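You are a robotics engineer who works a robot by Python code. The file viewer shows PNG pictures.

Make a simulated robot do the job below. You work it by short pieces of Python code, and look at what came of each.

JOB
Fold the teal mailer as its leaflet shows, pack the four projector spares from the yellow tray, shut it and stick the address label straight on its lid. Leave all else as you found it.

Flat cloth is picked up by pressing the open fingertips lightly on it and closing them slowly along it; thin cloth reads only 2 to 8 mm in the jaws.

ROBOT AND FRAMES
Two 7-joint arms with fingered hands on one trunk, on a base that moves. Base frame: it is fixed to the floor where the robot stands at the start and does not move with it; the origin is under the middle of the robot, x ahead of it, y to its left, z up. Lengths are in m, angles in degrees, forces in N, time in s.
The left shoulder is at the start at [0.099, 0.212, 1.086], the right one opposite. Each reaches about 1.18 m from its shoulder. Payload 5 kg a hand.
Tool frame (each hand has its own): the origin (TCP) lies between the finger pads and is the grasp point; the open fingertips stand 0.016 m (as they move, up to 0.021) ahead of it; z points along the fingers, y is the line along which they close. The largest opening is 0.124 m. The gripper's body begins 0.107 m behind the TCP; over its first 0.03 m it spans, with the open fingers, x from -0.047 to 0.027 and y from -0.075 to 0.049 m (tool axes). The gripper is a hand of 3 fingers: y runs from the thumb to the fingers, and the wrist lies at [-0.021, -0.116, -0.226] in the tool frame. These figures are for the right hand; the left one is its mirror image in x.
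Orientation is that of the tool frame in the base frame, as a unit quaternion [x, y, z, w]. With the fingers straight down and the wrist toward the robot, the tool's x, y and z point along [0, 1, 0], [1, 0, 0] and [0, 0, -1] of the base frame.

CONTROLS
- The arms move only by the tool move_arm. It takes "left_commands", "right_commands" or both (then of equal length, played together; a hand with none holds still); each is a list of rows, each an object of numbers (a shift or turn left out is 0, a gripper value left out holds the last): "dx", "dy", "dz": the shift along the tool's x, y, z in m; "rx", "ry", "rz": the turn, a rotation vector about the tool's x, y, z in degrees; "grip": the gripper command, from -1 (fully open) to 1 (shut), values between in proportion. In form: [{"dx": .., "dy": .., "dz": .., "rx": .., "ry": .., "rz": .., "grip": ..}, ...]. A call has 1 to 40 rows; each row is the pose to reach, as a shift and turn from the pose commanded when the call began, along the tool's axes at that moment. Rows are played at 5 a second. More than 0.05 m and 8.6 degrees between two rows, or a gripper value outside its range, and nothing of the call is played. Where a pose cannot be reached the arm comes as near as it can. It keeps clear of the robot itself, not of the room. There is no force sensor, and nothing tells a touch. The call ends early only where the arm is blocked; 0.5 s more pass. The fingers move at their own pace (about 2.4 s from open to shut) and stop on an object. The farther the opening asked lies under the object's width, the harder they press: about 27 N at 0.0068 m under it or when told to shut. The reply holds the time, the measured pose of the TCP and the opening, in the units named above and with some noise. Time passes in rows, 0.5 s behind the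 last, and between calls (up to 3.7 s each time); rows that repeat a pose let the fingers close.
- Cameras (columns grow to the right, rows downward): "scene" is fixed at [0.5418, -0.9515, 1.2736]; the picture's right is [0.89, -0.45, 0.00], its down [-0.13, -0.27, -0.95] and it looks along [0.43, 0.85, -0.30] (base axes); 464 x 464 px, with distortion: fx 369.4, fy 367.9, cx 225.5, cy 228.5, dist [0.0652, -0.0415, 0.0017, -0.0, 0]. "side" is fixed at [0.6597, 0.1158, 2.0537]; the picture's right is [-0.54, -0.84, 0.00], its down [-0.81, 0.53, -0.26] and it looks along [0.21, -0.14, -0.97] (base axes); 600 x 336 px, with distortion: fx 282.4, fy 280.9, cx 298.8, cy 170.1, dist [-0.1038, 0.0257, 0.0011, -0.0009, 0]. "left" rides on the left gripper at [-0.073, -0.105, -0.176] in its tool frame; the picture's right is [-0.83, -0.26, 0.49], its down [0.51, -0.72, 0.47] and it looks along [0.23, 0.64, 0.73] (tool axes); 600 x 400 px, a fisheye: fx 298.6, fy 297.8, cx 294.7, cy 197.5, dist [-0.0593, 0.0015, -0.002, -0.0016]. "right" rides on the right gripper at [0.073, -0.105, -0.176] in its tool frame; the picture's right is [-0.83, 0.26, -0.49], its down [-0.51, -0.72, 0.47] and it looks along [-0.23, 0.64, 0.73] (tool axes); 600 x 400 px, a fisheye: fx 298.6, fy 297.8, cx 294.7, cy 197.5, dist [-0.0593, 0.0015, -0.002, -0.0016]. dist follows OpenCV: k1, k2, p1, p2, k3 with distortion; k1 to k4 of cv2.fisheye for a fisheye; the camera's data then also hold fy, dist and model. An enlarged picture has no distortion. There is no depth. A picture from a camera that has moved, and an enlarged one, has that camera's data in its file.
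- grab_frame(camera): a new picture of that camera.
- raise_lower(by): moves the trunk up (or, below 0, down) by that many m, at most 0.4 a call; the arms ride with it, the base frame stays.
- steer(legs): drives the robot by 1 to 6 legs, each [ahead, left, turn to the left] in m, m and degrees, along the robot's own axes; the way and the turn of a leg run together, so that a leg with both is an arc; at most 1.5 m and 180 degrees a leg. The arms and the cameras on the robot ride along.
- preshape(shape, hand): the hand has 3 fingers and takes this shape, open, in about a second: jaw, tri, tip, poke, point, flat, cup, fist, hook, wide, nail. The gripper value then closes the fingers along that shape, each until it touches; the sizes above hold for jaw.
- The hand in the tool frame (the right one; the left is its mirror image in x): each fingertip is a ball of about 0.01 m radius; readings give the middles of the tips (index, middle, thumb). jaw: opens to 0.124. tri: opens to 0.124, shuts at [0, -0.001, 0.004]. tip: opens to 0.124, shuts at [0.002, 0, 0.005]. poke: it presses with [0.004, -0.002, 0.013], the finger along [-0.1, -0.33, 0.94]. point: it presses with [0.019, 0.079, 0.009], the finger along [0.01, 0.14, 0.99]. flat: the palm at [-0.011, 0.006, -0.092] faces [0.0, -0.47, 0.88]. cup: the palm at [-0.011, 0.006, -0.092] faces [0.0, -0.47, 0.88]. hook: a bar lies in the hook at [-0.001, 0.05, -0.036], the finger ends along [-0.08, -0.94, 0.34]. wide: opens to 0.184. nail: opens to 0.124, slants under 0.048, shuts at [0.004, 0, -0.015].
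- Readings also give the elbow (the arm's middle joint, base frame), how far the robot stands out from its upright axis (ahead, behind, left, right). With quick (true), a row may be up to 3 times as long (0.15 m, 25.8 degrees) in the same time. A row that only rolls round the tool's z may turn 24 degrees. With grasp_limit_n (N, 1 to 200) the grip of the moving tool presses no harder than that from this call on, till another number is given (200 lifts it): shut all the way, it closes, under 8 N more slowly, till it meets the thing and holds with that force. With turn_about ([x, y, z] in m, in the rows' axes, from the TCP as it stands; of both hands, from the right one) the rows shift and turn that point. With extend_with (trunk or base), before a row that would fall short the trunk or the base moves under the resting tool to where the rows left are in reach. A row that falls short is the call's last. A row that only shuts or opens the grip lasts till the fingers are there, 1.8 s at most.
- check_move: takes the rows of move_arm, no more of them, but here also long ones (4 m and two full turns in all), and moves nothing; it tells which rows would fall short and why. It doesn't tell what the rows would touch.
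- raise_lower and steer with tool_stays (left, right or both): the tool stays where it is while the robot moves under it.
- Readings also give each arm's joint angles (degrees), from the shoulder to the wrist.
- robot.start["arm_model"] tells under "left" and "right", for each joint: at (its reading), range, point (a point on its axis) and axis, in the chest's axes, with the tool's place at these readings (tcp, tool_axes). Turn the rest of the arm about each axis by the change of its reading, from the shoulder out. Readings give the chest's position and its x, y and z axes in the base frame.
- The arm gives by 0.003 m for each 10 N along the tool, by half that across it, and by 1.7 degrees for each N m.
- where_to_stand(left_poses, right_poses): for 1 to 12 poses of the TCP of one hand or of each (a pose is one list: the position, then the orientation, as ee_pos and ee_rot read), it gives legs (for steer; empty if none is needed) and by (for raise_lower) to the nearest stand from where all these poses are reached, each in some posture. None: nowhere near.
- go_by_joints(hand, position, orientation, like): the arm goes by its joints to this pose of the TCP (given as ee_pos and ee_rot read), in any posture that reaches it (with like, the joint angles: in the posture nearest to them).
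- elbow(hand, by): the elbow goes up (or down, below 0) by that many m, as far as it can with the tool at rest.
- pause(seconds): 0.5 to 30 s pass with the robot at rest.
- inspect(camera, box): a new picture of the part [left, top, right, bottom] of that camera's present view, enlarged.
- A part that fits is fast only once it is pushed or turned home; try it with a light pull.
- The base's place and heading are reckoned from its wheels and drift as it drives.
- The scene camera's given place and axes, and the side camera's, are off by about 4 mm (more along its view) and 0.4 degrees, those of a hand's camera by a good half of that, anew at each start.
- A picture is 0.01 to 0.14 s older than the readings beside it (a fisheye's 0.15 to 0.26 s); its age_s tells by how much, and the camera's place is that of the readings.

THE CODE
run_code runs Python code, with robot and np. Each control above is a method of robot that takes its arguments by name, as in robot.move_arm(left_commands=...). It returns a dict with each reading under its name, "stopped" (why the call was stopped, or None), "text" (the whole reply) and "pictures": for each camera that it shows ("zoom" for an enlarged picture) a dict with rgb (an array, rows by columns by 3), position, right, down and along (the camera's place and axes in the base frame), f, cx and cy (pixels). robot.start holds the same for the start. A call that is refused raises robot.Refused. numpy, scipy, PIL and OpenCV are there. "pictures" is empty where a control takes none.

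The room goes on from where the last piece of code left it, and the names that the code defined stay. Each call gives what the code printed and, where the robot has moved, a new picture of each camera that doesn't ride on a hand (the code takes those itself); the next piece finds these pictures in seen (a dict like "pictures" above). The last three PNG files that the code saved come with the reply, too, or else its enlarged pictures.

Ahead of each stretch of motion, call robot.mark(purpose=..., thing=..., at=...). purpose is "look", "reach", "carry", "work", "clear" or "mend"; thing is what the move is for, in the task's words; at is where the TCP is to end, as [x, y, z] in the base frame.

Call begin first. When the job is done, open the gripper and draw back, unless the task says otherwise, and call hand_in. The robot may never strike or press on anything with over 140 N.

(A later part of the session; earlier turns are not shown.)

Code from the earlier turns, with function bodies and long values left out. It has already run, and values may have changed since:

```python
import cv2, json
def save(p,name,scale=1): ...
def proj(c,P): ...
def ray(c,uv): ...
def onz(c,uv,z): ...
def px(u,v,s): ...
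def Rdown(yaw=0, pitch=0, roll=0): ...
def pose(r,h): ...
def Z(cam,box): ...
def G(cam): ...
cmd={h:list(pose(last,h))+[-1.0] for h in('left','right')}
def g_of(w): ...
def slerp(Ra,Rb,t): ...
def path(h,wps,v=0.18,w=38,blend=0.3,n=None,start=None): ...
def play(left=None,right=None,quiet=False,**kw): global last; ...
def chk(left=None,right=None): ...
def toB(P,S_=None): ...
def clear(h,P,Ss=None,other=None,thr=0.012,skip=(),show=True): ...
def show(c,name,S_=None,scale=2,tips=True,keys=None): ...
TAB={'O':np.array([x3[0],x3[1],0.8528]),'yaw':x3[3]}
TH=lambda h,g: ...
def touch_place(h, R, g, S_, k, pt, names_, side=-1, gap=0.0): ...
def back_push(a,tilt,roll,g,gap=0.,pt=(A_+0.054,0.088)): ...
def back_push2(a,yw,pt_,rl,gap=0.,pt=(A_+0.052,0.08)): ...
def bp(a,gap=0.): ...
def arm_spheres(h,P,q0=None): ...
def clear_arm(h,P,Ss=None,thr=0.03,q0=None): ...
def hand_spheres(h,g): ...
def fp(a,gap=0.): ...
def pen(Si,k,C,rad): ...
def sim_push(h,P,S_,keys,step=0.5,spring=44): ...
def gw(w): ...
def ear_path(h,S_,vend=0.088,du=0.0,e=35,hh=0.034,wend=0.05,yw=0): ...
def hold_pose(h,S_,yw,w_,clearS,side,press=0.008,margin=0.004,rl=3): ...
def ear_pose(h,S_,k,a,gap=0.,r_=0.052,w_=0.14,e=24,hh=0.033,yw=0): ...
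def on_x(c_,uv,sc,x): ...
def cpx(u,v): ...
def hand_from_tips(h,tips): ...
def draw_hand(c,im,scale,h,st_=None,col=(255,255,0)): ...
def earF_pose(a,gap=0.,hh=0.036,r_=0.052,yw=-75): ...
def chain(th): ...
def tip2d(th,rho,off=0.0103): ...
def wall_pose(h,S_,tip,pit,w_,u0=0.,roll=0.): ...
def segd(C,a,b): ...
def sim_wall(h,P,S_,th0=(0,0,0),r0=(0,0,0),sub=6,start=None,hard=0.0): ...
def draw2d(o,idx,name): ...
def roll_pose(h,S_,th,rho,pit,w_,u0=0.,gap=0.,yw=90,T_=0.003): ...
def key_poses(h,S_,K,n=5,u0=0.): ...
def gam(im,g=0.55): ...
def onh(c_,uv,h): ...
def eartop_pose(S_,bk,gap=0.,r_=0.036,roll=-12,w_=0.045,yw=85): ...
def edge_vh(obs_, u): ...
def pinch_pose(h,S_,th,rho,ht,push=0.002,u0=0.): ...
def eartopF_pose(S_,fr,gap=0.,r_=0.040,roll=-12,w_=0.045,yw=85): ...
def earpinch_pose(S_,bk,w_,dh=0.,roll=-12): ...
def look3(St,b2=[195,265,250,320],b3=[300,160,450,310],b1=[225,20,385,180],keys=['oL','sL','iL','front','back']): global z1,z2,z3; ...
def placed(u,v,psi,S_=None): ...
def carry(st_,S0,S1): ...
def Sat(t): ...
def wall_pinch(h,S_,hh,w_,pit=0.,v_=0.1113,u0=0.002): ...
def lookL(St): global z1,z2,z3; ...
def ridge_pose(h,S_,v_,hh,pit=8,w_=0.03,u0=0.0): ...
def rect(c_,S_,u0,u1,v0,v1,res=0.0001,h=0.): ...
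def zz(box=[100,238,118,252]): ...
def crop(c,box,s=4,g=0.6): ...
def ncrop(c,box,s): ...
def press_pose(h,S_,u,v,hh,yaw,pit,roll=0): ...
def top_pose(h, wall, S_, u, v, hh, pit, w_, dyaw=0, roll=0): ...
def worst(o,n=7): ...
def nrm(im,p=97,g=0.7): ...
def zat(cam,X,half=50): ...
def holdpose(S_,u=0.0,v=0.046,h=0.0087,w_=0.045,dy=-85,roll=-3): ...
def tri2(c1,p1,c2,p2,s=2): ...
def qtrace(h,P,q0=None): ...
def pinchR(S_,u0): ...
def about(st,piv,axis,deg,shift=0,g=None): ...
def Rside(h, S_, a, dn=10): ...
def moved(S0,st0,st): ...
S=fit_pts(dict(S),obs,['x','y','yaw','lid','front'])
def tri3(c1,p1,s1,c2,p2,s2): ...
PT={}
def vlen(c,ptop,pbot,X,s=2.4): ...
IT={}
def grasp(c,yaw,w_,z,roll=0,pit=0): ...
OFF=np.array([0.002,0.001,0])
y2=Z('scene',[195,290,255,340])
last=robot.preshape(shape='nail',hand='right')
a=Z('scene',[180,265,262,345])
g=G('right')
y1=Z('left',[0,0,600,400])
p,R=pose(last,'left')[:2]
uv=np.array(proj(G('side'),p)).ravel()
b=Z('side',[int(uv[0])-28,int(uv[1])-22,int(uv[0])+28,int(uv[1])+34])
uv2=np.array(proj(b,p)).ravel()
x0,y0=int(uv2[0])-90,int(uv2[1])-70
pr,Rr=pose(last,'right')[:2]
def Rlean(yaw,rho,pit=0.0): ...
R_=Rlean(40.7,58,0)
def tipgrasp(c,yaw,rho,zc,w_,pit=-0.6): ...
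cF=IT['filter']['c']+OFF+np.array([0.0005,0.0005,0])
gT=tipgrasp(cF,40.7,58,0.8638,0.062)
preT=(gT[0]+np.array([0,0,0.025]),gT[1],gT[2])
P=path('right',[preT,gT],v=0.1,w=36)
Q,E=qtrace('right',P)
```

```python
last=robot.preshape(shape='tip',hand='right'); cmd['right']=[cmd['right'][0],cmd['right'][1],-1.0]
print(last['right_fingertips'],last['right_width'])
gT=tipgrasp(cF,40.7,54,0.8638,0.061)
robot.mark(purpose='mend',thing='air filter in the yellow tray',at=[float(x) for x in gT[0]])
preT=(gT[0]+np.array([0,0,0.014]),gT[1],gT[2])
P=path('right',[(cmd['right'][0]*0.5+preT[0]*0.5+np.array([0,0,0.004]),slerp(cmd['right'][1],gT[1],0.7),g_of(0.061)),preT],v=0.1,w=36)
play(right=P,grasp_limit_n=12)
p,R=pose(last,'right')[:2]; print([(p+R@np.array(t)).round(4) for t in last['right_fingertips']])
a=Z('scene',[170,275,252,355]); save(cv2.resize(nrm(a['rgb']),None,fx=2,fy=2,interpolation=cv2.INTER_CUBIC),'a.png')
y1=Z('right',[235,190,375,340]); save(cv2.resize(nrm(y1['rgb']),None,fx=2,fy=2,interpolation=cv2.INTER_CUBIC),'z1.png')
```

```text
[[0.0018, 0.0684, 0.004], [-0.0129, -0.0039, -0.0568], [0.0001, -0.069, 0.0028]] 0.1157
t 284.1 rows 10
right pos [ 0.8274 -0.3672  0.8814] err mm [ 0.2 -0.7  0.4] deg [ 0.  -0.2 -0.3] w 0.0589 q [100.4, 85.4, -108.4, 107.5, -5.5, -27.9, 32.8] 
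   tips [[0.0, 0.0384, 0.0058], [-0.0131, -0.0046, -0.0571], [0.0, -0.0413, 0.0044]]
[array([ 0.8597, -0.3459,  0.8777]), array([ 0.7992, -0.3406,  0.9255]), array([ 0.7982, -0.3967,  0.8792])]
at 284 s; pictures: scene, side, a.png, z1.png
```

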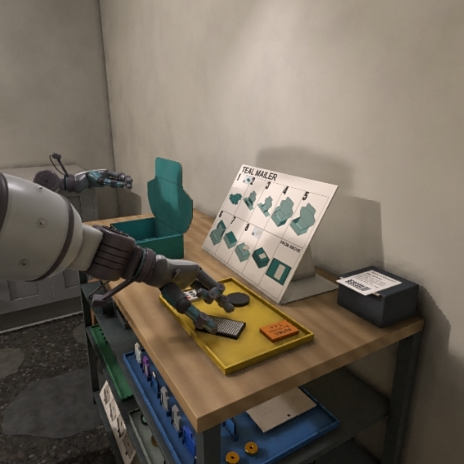

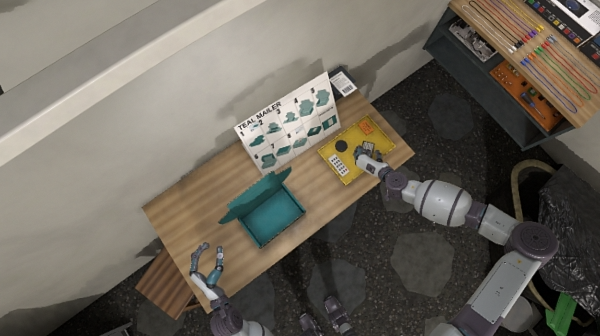

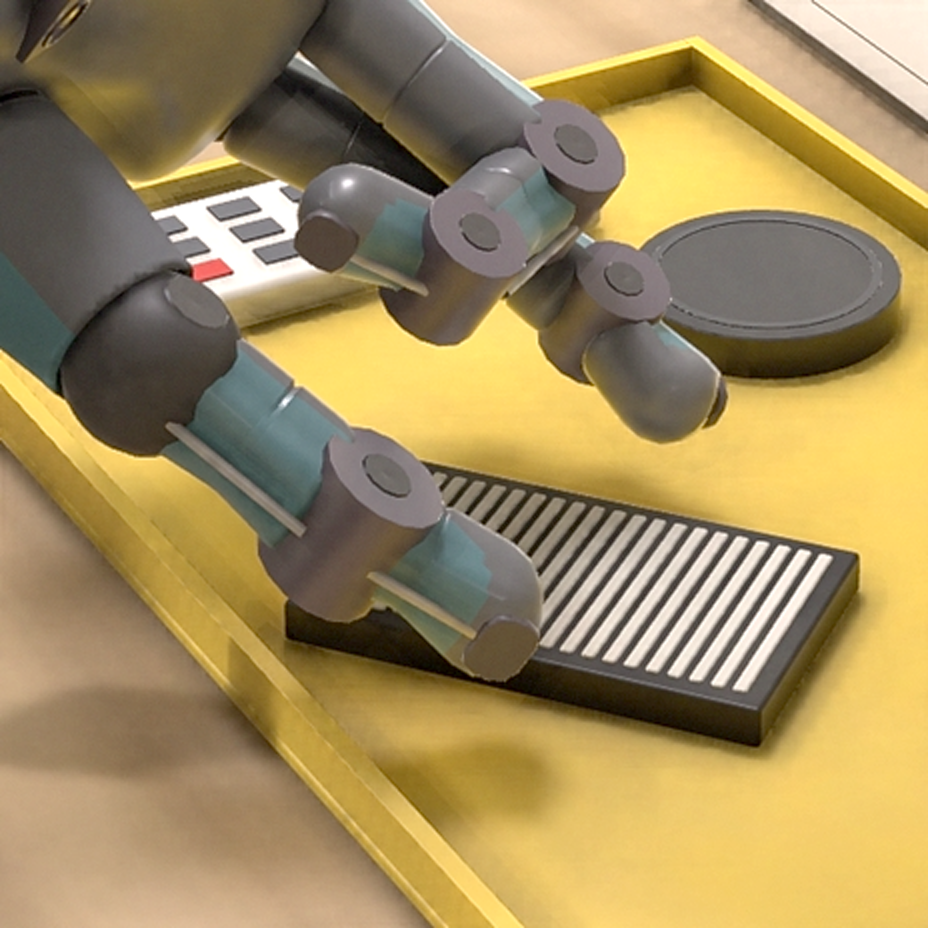

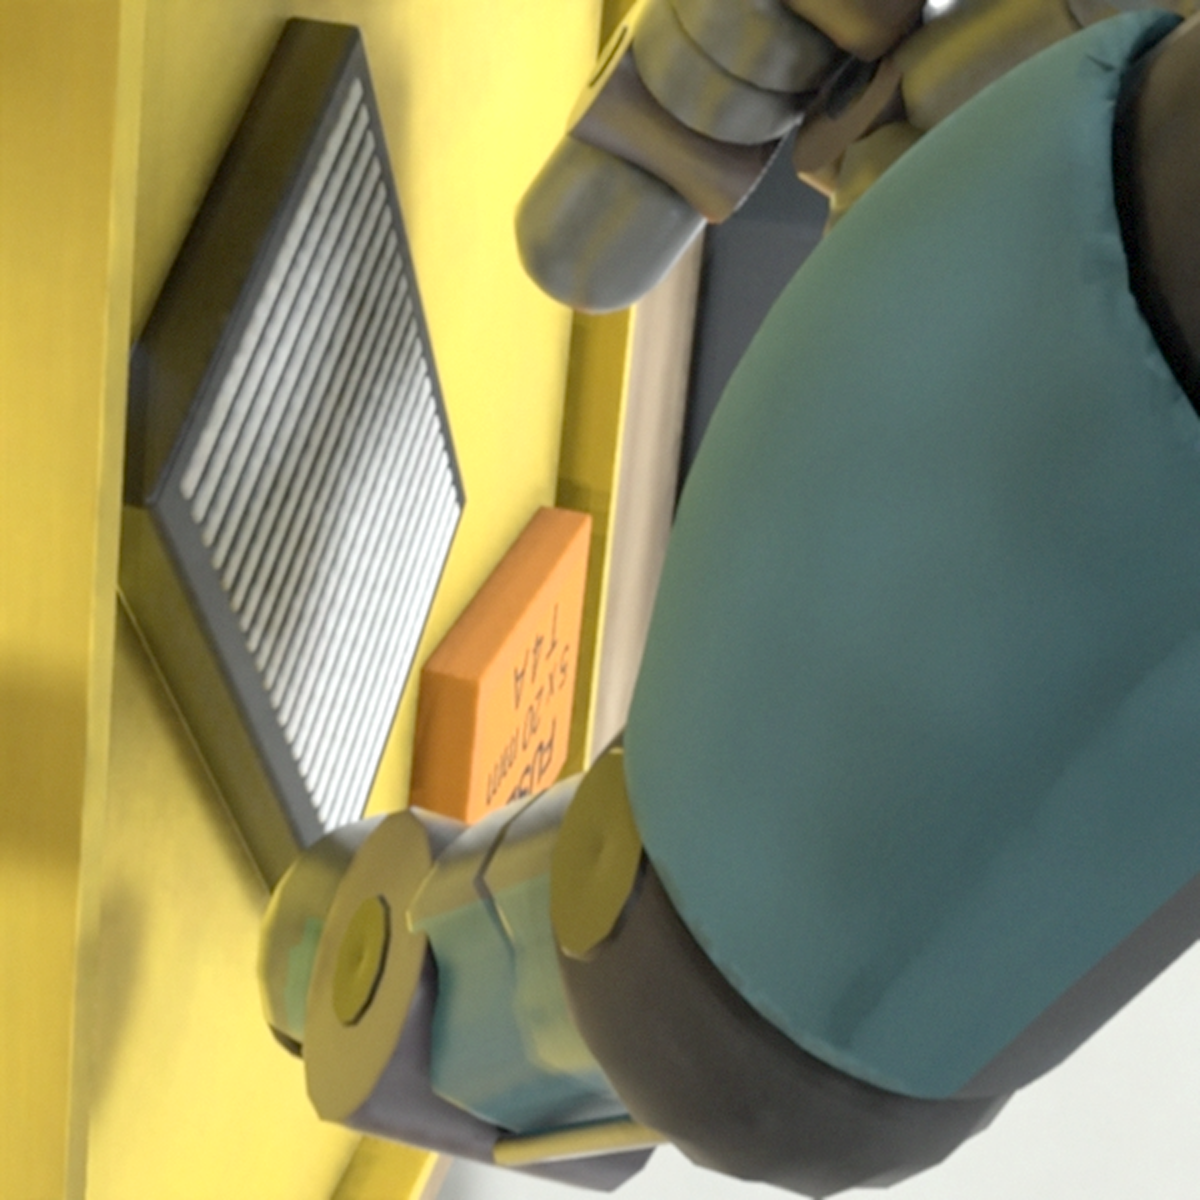

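```python
gT=(gT[0]+np.array([0.0,0.002,-0.0008]),gT[1],gT[2])
play(right=path('right',[gT],v=0.04))
p,R=pose(last,'right')[:2]; print([(p+R@np.array(t)).round(4) for t in last['right_fingertips']])
a=Z('scene',[170,275,252,355]); save(cv2.resize(nrm(a['rgb']),None,fx=2,fy=2,interpolation=cv2.INTER_CUBIC),'a.png')
y1=Z('right',[235,190,375,340]); save(cv2.resize(nrm(y1['rgb']),None,fx=2,fy=2,interpolation=cv2.INTER_CUBIC),'z1.png')
```

```text
t 285.2 rows 3
right pos [ 0.8264 -0.3651  0.868 ] err mm [-0.8 -0.6  1.8] deg [ 0.  -0.2 -0.3] w 0.0608 q [98.5, 84.4, -108.2, 106.8, -9.0, -28.4, 36.4] 
   tips [[0.0009, 0.0399, 0.0045], [-0.0135, -0.0044, -0.0566], [0.0, -0.0413, 0.0044]]
[array([ 0.8588, -0.3416,  0.8643]), array([ 0.7988, -0.3388,  0.9122]), array([ 0.7972, -0.3946,  0.8658])]
at 285 s; pictures: scene, side, a.png, z1.png
```

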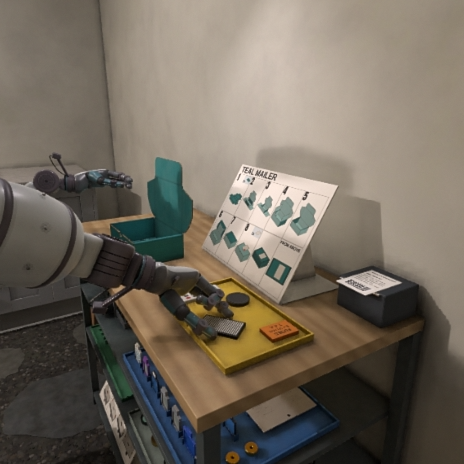

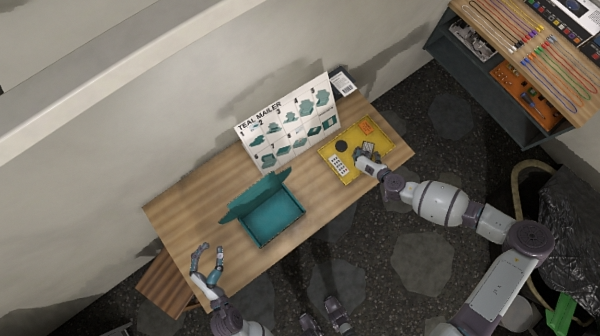

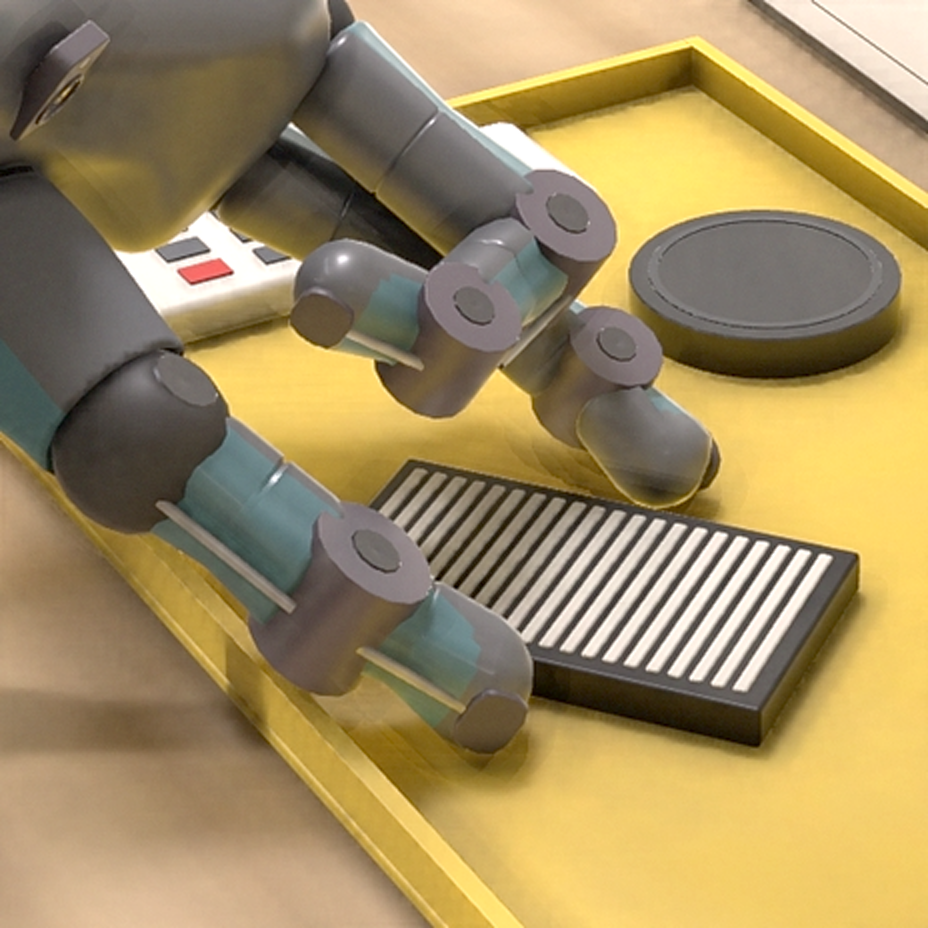

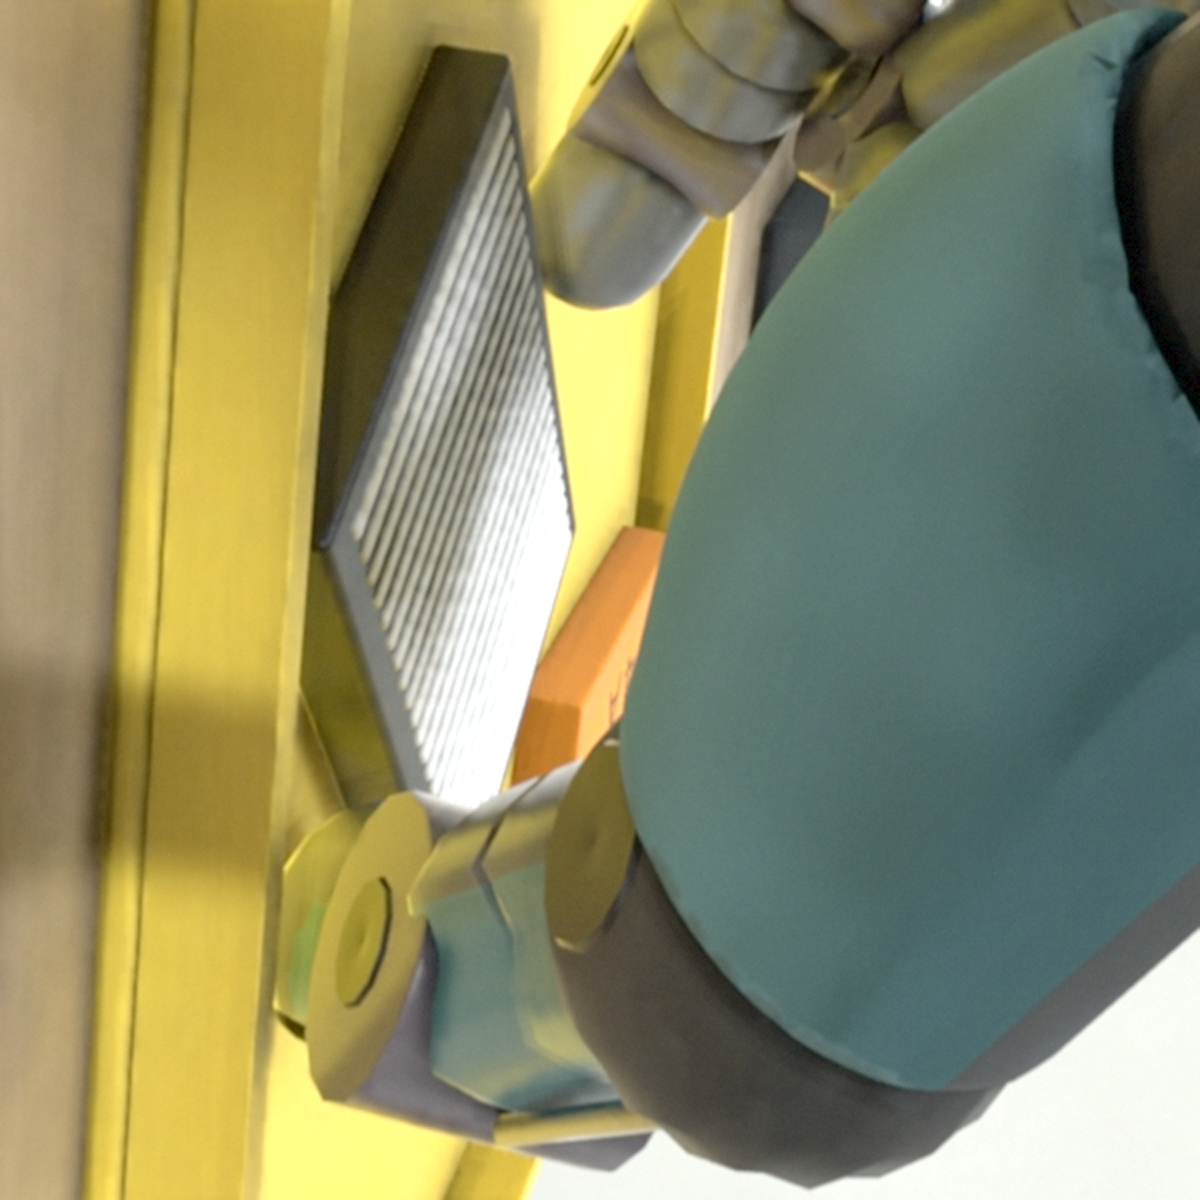

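```python
o=np.array(y1['position']); print(o)
def hz(c,pp,Xxy,s=2):
    o=np.array(c['position']); d=np.array(ray(c,px(*pp,s))); t=np.linalg.norm(np.array(Xxy)[:2]-o[:2])/np.linalg.norm(d[:2]); return o+t*d
for k,pp in (('fi1',(506,56)),('fi1',(438,46)),('fi2',(574,533)),('fi4',(325,546))):
    X=PT[k]+OFF; print(k,hz(y1,pp,X).round(4),X.round(4))
T=[p+R@np.array(t) for t in last['right_fingertips']]
print('idx centre',hz(y1,(595,240),T[0]).round(4),T[0].round(4)); print('idx top',hz(y1,(665,265),T[0]).round(4))
print('thumb low',hz(y1,(276,930),T[2]).round(4),T[2].round(4))
print('fuses top/bottom',hz(y1,(582,705),PT['fu1']+OFF).round(4),hz(y1,(524,699),PT['fu1']+OFF).round(4))
```

```text
[ 0.6291 -0.2891  0.9116]
fi1 [ 0.8194 -0.3176  0.8615] [ 0.8194 -0.3177  0.8622]
fi1 [ 0.8194 -0.3176  0.8547] [ 0.8194 -0.3177  0.8622]
fi2 [ 0.8778 -0.3851  0.8617] [ 0.8777 -0.3855  0.8626]
fi4 [ 0.7792 -0.3523  0.8618] [ 0.7793 -0.3522  0.8624]
idx centre [ 0.8585 -0.3429  0.864 ] [ 0.8588 -0.3416  0.8643]
idx top [ 0.8582 -0.3443  0.8724]
thumb low [ 0.7963 -0.3961  0.8552] [ 0.7972 -0.3946  0.8658]
fuses top/bottom [ 0.8916 -0.4138  0.8628] [ 0.8912 -0.4147  0.8549]
at 285 s; pictures: none, as the robot has not moved
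```

```python
gT2=(gT[0]+np.array([0,0,0.0004]),gT[1],1.0)
play(right=[(gT[0],gT[1],1.0),gT2,gT2],grasp_limit_n=10)
p,R=pose(last,'right')[:2]; T=[p+R@np.array(t) for t in last['right_fingertips']]; print(np.round(T,4),np.linalg.norm(T[0]-T[2]))
y1=Z('right',[235,190,375,340]); save(cv2.resize(nrm(y1['rgb']),None,fx=2,fy=2,interpolation=cv2.INTER_CUBIC),'z1.png')
```

```text
t 286.3 rows 3
right pos [ 0.8279 -0.3647  0.8677] err mm [ 0.7 -0.2  1.1] deg [ 0.  -0.1 -0.2] w 0.0473 q [98.5, 84.4, -108.2, 106.6, -8.8, -28.3, 36.2] 
   tips [[-0.0003, 0.0331, 0.0057], [-0.0131, -0.0032, -0.0602], [-0.0001, -0.0355, 0.0038]]
[[ 0.8562 -0.3469  0.8643]
 [ 0.7991 -0.3353  0.9137]
 [ 0.8029 -0.3902  0.8659]] 0.0686265983420423
at 286 s; pictures: scene, side, z1.png
```

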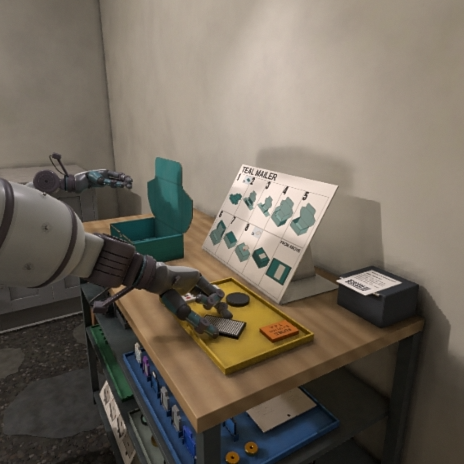

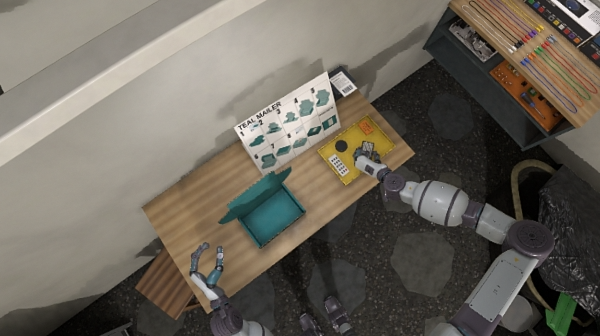

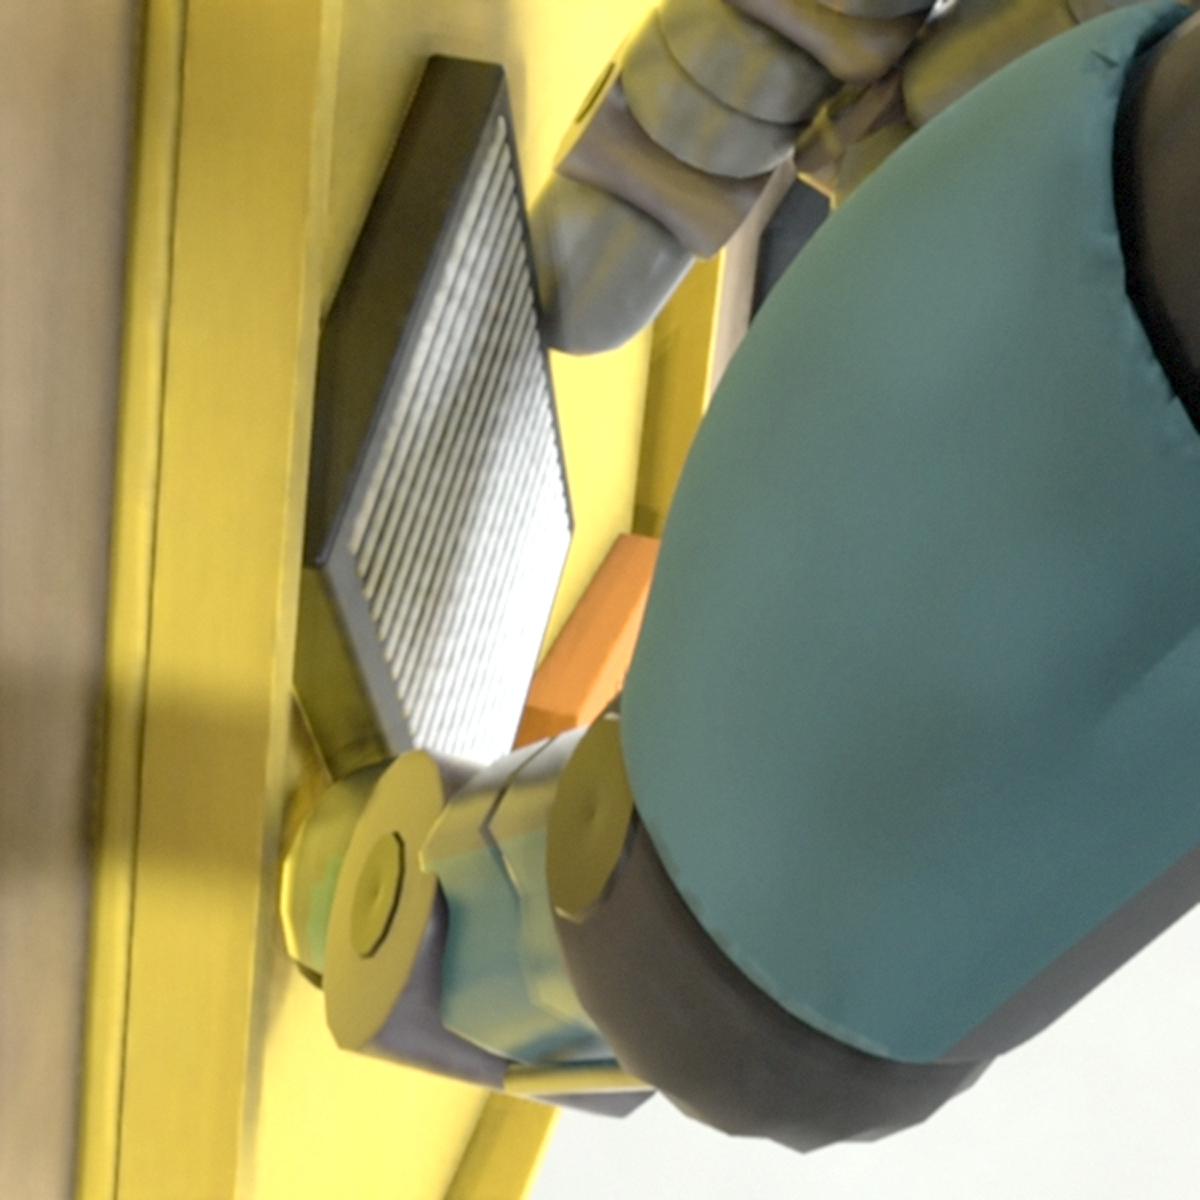

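```python
play(right=[(gT2[0]+np.array([0,0,d]),gT[1],1.0) for d in (0.003,0.009,0.016)])
p,R=pose(last,'right')[:2]; T=[p+R@np.array(t) for t in last['right_fingertips']]; print(np.round(T,4),np.linalg.norm(T[0]-T[2]))
y1=Z('right',[235,190,375,340]); save(cv2.resize(nrm(y1['rgb']),None,fx=2,fy=2,interpolation=cv2.INTER_CUBIC),'z1.png')
a=Z('scene',[170,275,252,355]); save(cv2.resize(nrm(a['rgb']),None,fx=2,fy=2,interpolation=cv2.INTER_CUBIC),'a.png')
```

```text
t 287.4 rows 3
right pos [ 0.8279 -0.3633  0.8819] err mm [ 0.7  1.2 -0.7] deg [ 0.  -0.1 -0.2] w 0.0303 q [99.6, 85.3, -107.6, 107.8, -5.3, -28.3, 32.6] 
   tips [[0.0022, 0.0201, 0.0033], [-0.0124, -0.004, -0.0685], [0.0, -0.0225, 0.0021]]
[[ 0.8441 -0.3513  0.878 ]
 [ 0.7939 -0.329   0.9322]
 [ 0.8119 -0.3792  0.8809]] 0.04267364526262083
at 288 s; pictures: scene, side, z1.png, a.png
```

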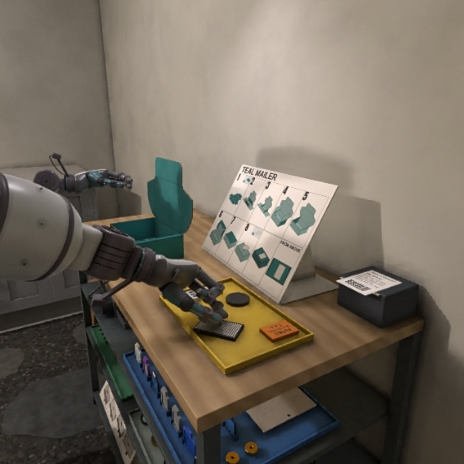

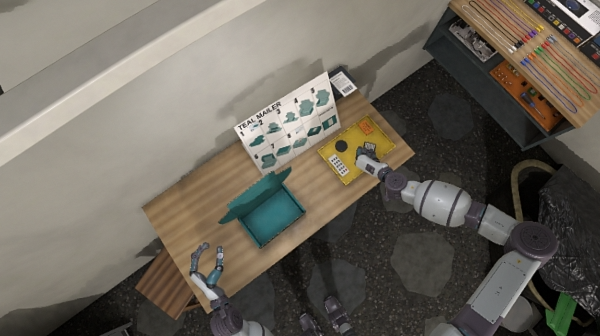

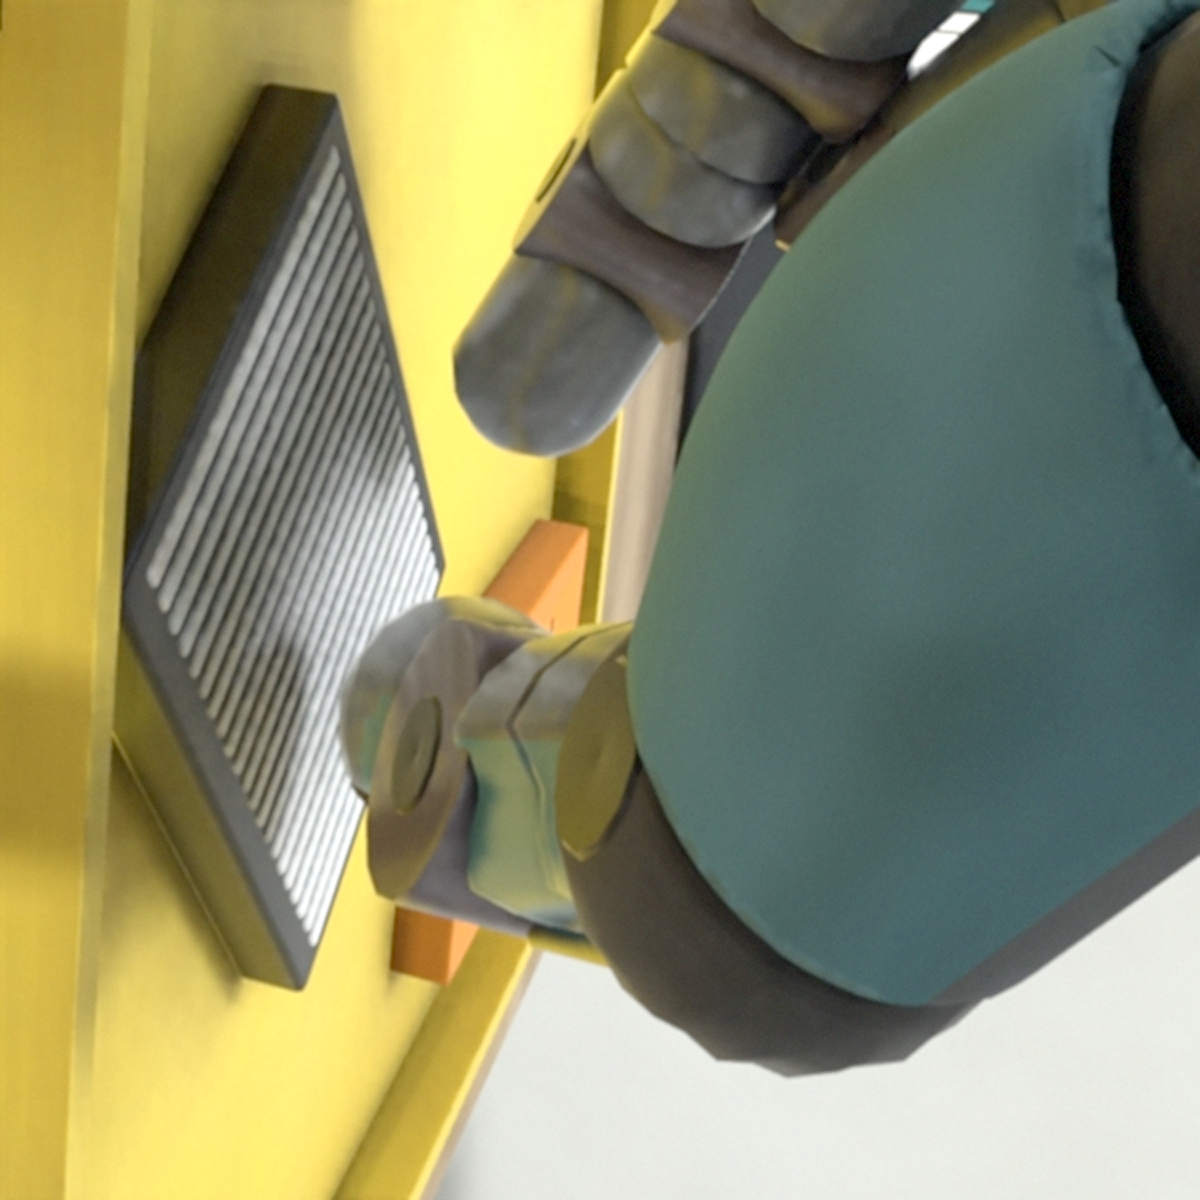

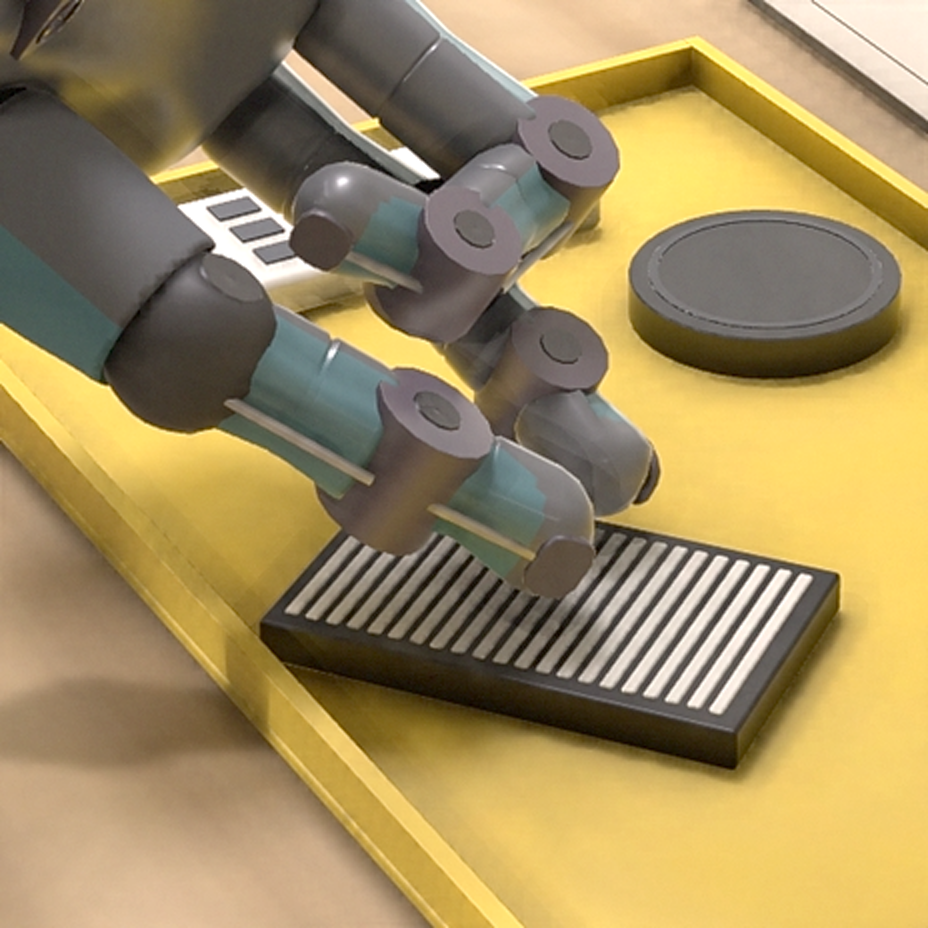

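```python
a=Z('scene',[170,275,252,355])
C={}
for k,pp in (('fi2',(839,573)),('fi3',(737,734)),('fi4',(260,622))): C[k]=onz(a,px(*pp,2),PT[k][2])+OFF; print(k,C[k].round(4),toB(C[k],TAB).round(4))
cF=(C['fi2']+C['fi4'])/2; d=C['fi3']-C['fi4']; print(cF,toB(cF,TAB),np.degrees(np.arctan2(d[1],d[0])))
print(last['right_fingertips'])
y1=Z('right',[235,190,375,340]); save(cv2.resize(nrm(y1['rgb']),None,fx=2,fy=2,interpolation=cv2.INTER_CUBIC),'z1.png')
```

```text
fi2 [ 0.8717 -0.3892  0.8626] [ 0.031  -0.6783  0.0098]
fi3 [ 0.8313 -0.4253  0.8633] [-0.0116 -0.7119  0.0105]
fi4 [ 0.7733 -0.3567  0.8624] [-0.0652 -0.6397  0.0096]
[ 0.8225 -0.3729  0.8625] [-0.0171 -0.659   0.0097] -49.793236988993165
[[0.0022, 0.0201, 0.0033], [-0.0124, -0.004, -0.0685], [0.0, -0.0225, 0.0021]]
at 288 s; pictures: z1.png
```

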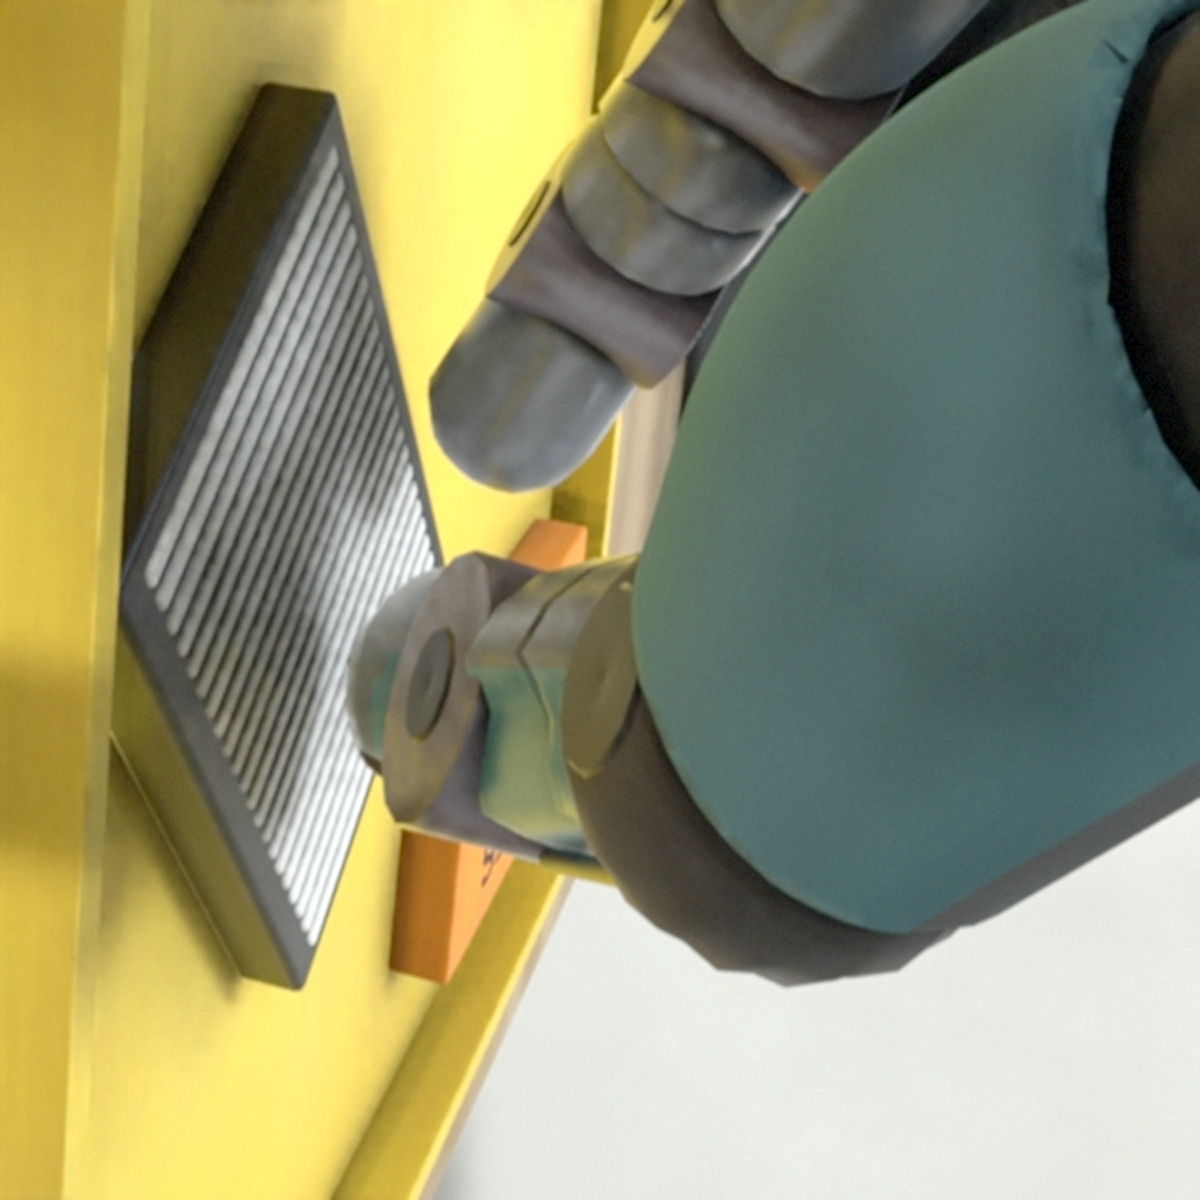

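```python
Rc=tuple(cmd['right']); dlt=np.array([0.022,0.012,0])
on=(Rc[0]+np.array([-0.005,-0.007,-0.0085]),Rc[1],1.0)
robot.mark(purpose='mend',thing='air filter in the yellow tray',at=[float(x) for x in on[0]+dlt])
P=[(Rc[0]+np.array([-0.004,-0.0055,-0.004]),Rc[1],1.0),on]+[(on[0]+dlt*s,on[1],1.0) for s in (0.15,0.45,0.8,1.0)]+[(on[0]+dlt+np.array([0,0,0.004]),on[1],1.0)]
gT=tipgrasp(cF+dlt,40.7,64,0.8638,0.062,pit=-0.3)
P+=[(on[0]+dlt+np.array([0,0,0.009]),slerp(on[1],gT[1],0.4),g_of(0.03)),(gT[0]+np.array([0,0,0.015]),gT[1],g_of(0.062))]
play(right=P,grasp_limit_n=20)
```

```text
t 290.6 rows 9
right pos [ 0.8444 -0.3568  0.8816] err mm [1.9 1.7 0.1] deg [-0.1 -0.1  0.1] w 0.0177 q [94.0, 82.4, -105.6, 107.5, -23.0, -36.5, 42.5] 
   tips [[0.0029, 0.021, 0.0049], [-0.0126, -0.0033, -0.0578], [-0.0007, -0.0215, 0.0037]]
at 291 s; pictures: scene, side
```

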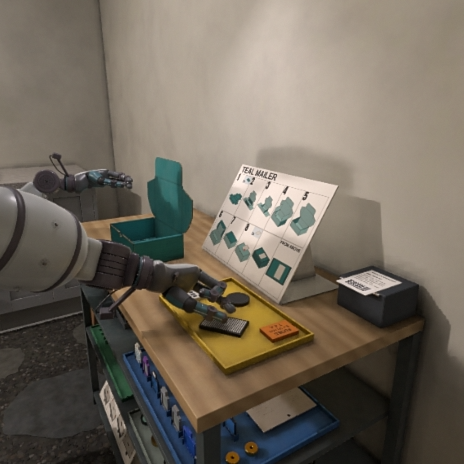

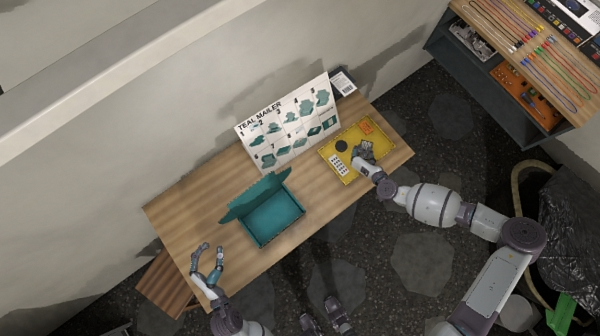

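```python
a=Z('scene',[170,275,252,355]); save(cv2.resize(nrm(a['rgb']),None,fx=2,fy=2,interpolation=cv2.INTER_CUBIC),'a.png')
y1=Z('right',[235,190,375,340]); save(cv2.resize(nrm(y1['rgb']),None,fx=2,fy=2,interpolation=cv2.INTER_CUBIC),'z1.png')
```

```text
at 291 s; pictures: a.png, z1.png
```

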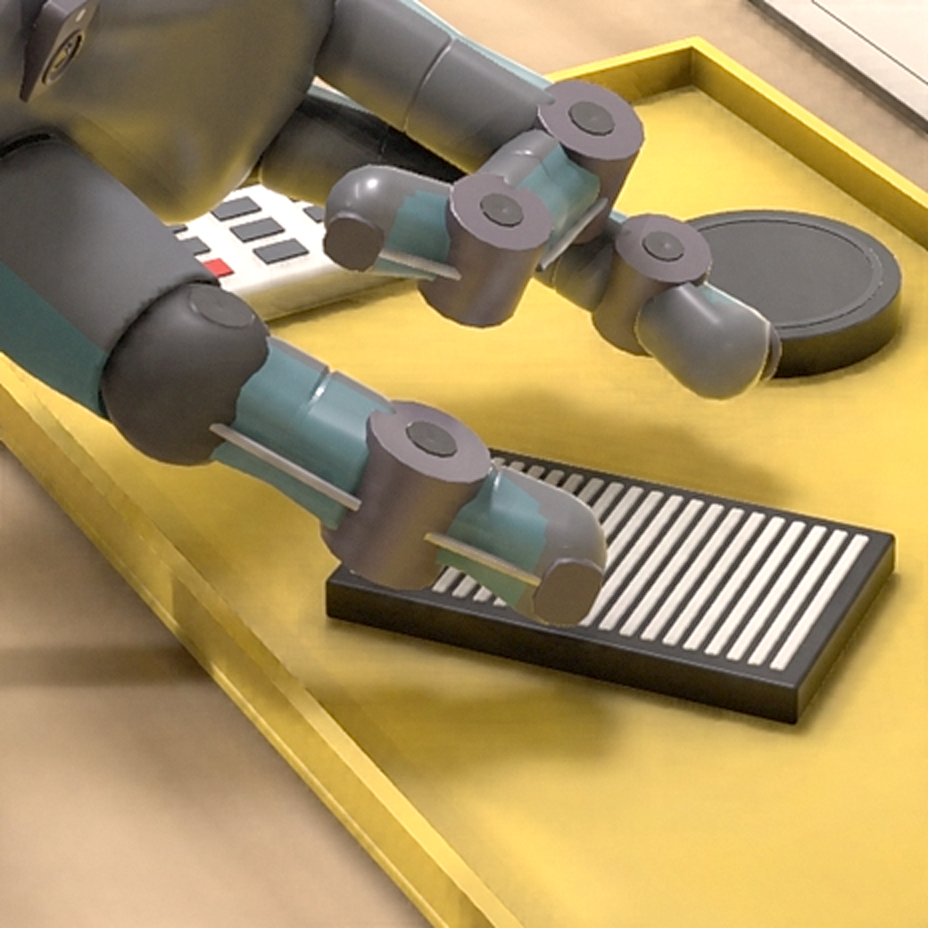

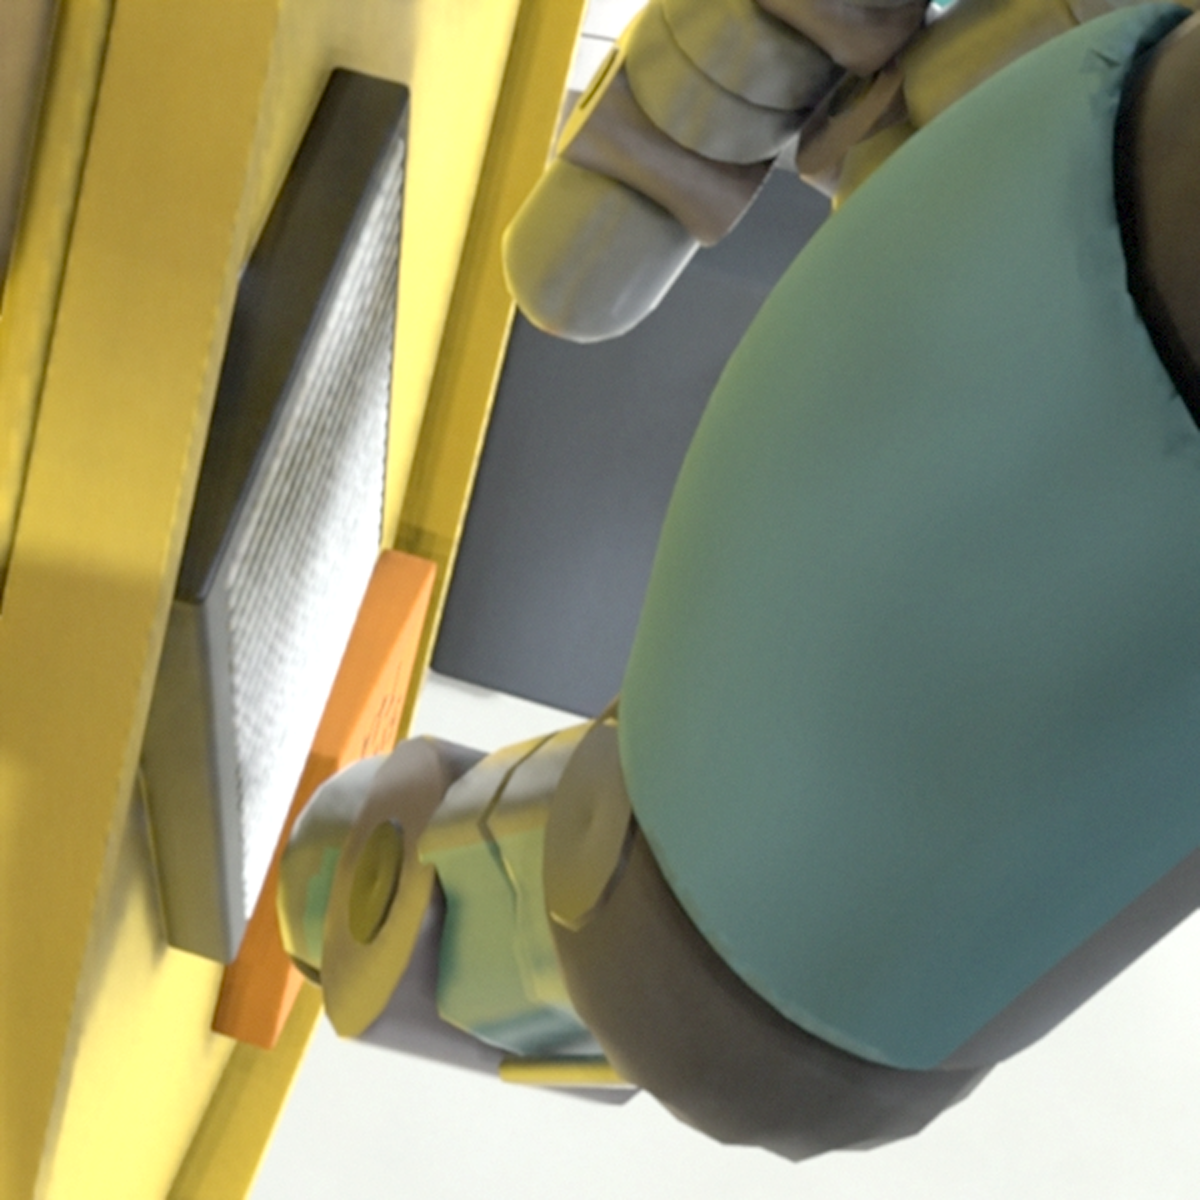

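```python
C={}
for k,pp in (('fi2',(894,535)),('fi3',(797,686)),('fi4',(326,582))): C[k]=onz(a,px(*pp,2),PT[k][2])+OFF
cF=(C['fi2']+C['fi4'])/2; d=C['fi3']-C['fi4']; yF=np.degrees(np.arctan2(d[1],d[0]))+90; print(cF,toB(cF,TAB),yF)
gT=tipgrasp(cF,yF,64,0.8643,0.062,pit=-0.5)
P=[(gT[0]+np.array([0,0,0.013]),gT[1],gT[2]),(gT[0]+np.array([0,0,0.008]),gT[1],gT[2]),(gT[0]+np.array([0,0,0.003]),gT[1],gT[2]),gT]
play(right=P,grasp_limit_n=4)
play(right=[(gT[0],gT[1],1.0)])
def tipinfo(h='right'):
    p,R=pose(last,h)[:2]; T=[p+R@np.array(t) for t in last[h+'_fingertips']]; print('tips',np.round(T[0],4),np.round(T[2],4),'dist',round(np.linalg.norm(T[0]-T[2]),4)); return T
tipinfo()
y0=Z('right',[235,190,375,340]); save(cv2.resize(nrm(y0['rgb']),None,fx=2,fy=2,interpolation=cv2.INTER_CUBIC),'z0.png')
```

```text
[ 0.8378 -0.3664  0.8625] [-0.0014 -0.6534  0.0097] 40.92246794215335
t 292.4 rows 4
right pos [ 0.8355 -0.3639  0.8673] err mm [-0.3  0.1  0.3] deg [ 0.  -0.3 -0.2] w 0.0606 q [92.1, 82.4, -105.5, 106.6, -26.2, -36.4, 45.5] 
   tips [[0.0001, 0.0413, 0.0046], [-0.0126, -0.0033, -0.0578], [0.0001, -0.0424, 0.004]]
t 293.7 rows 1
right pos [ 0.8355 -0.3639  0.8675] err mm [-0.3  0.1  0.5] deg [ 0.  -0.3 -0.2] w 0.0497 q [92.1, 82.4, -105.5, 106.6, -26.2, -36.4, 45.5] 
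   tips [[0.0014, 0.0333, 0.0051], [-0.0128, -0.0052, -0.0618], [-0.0001, -0.036, 0.0028]]
tips [ 0.8633 -0.3452  0.8639] [ 0.8099 -0.3893  0.8665] dist 0.0694
at 294 s; pictures: scene, side, z0.png
```

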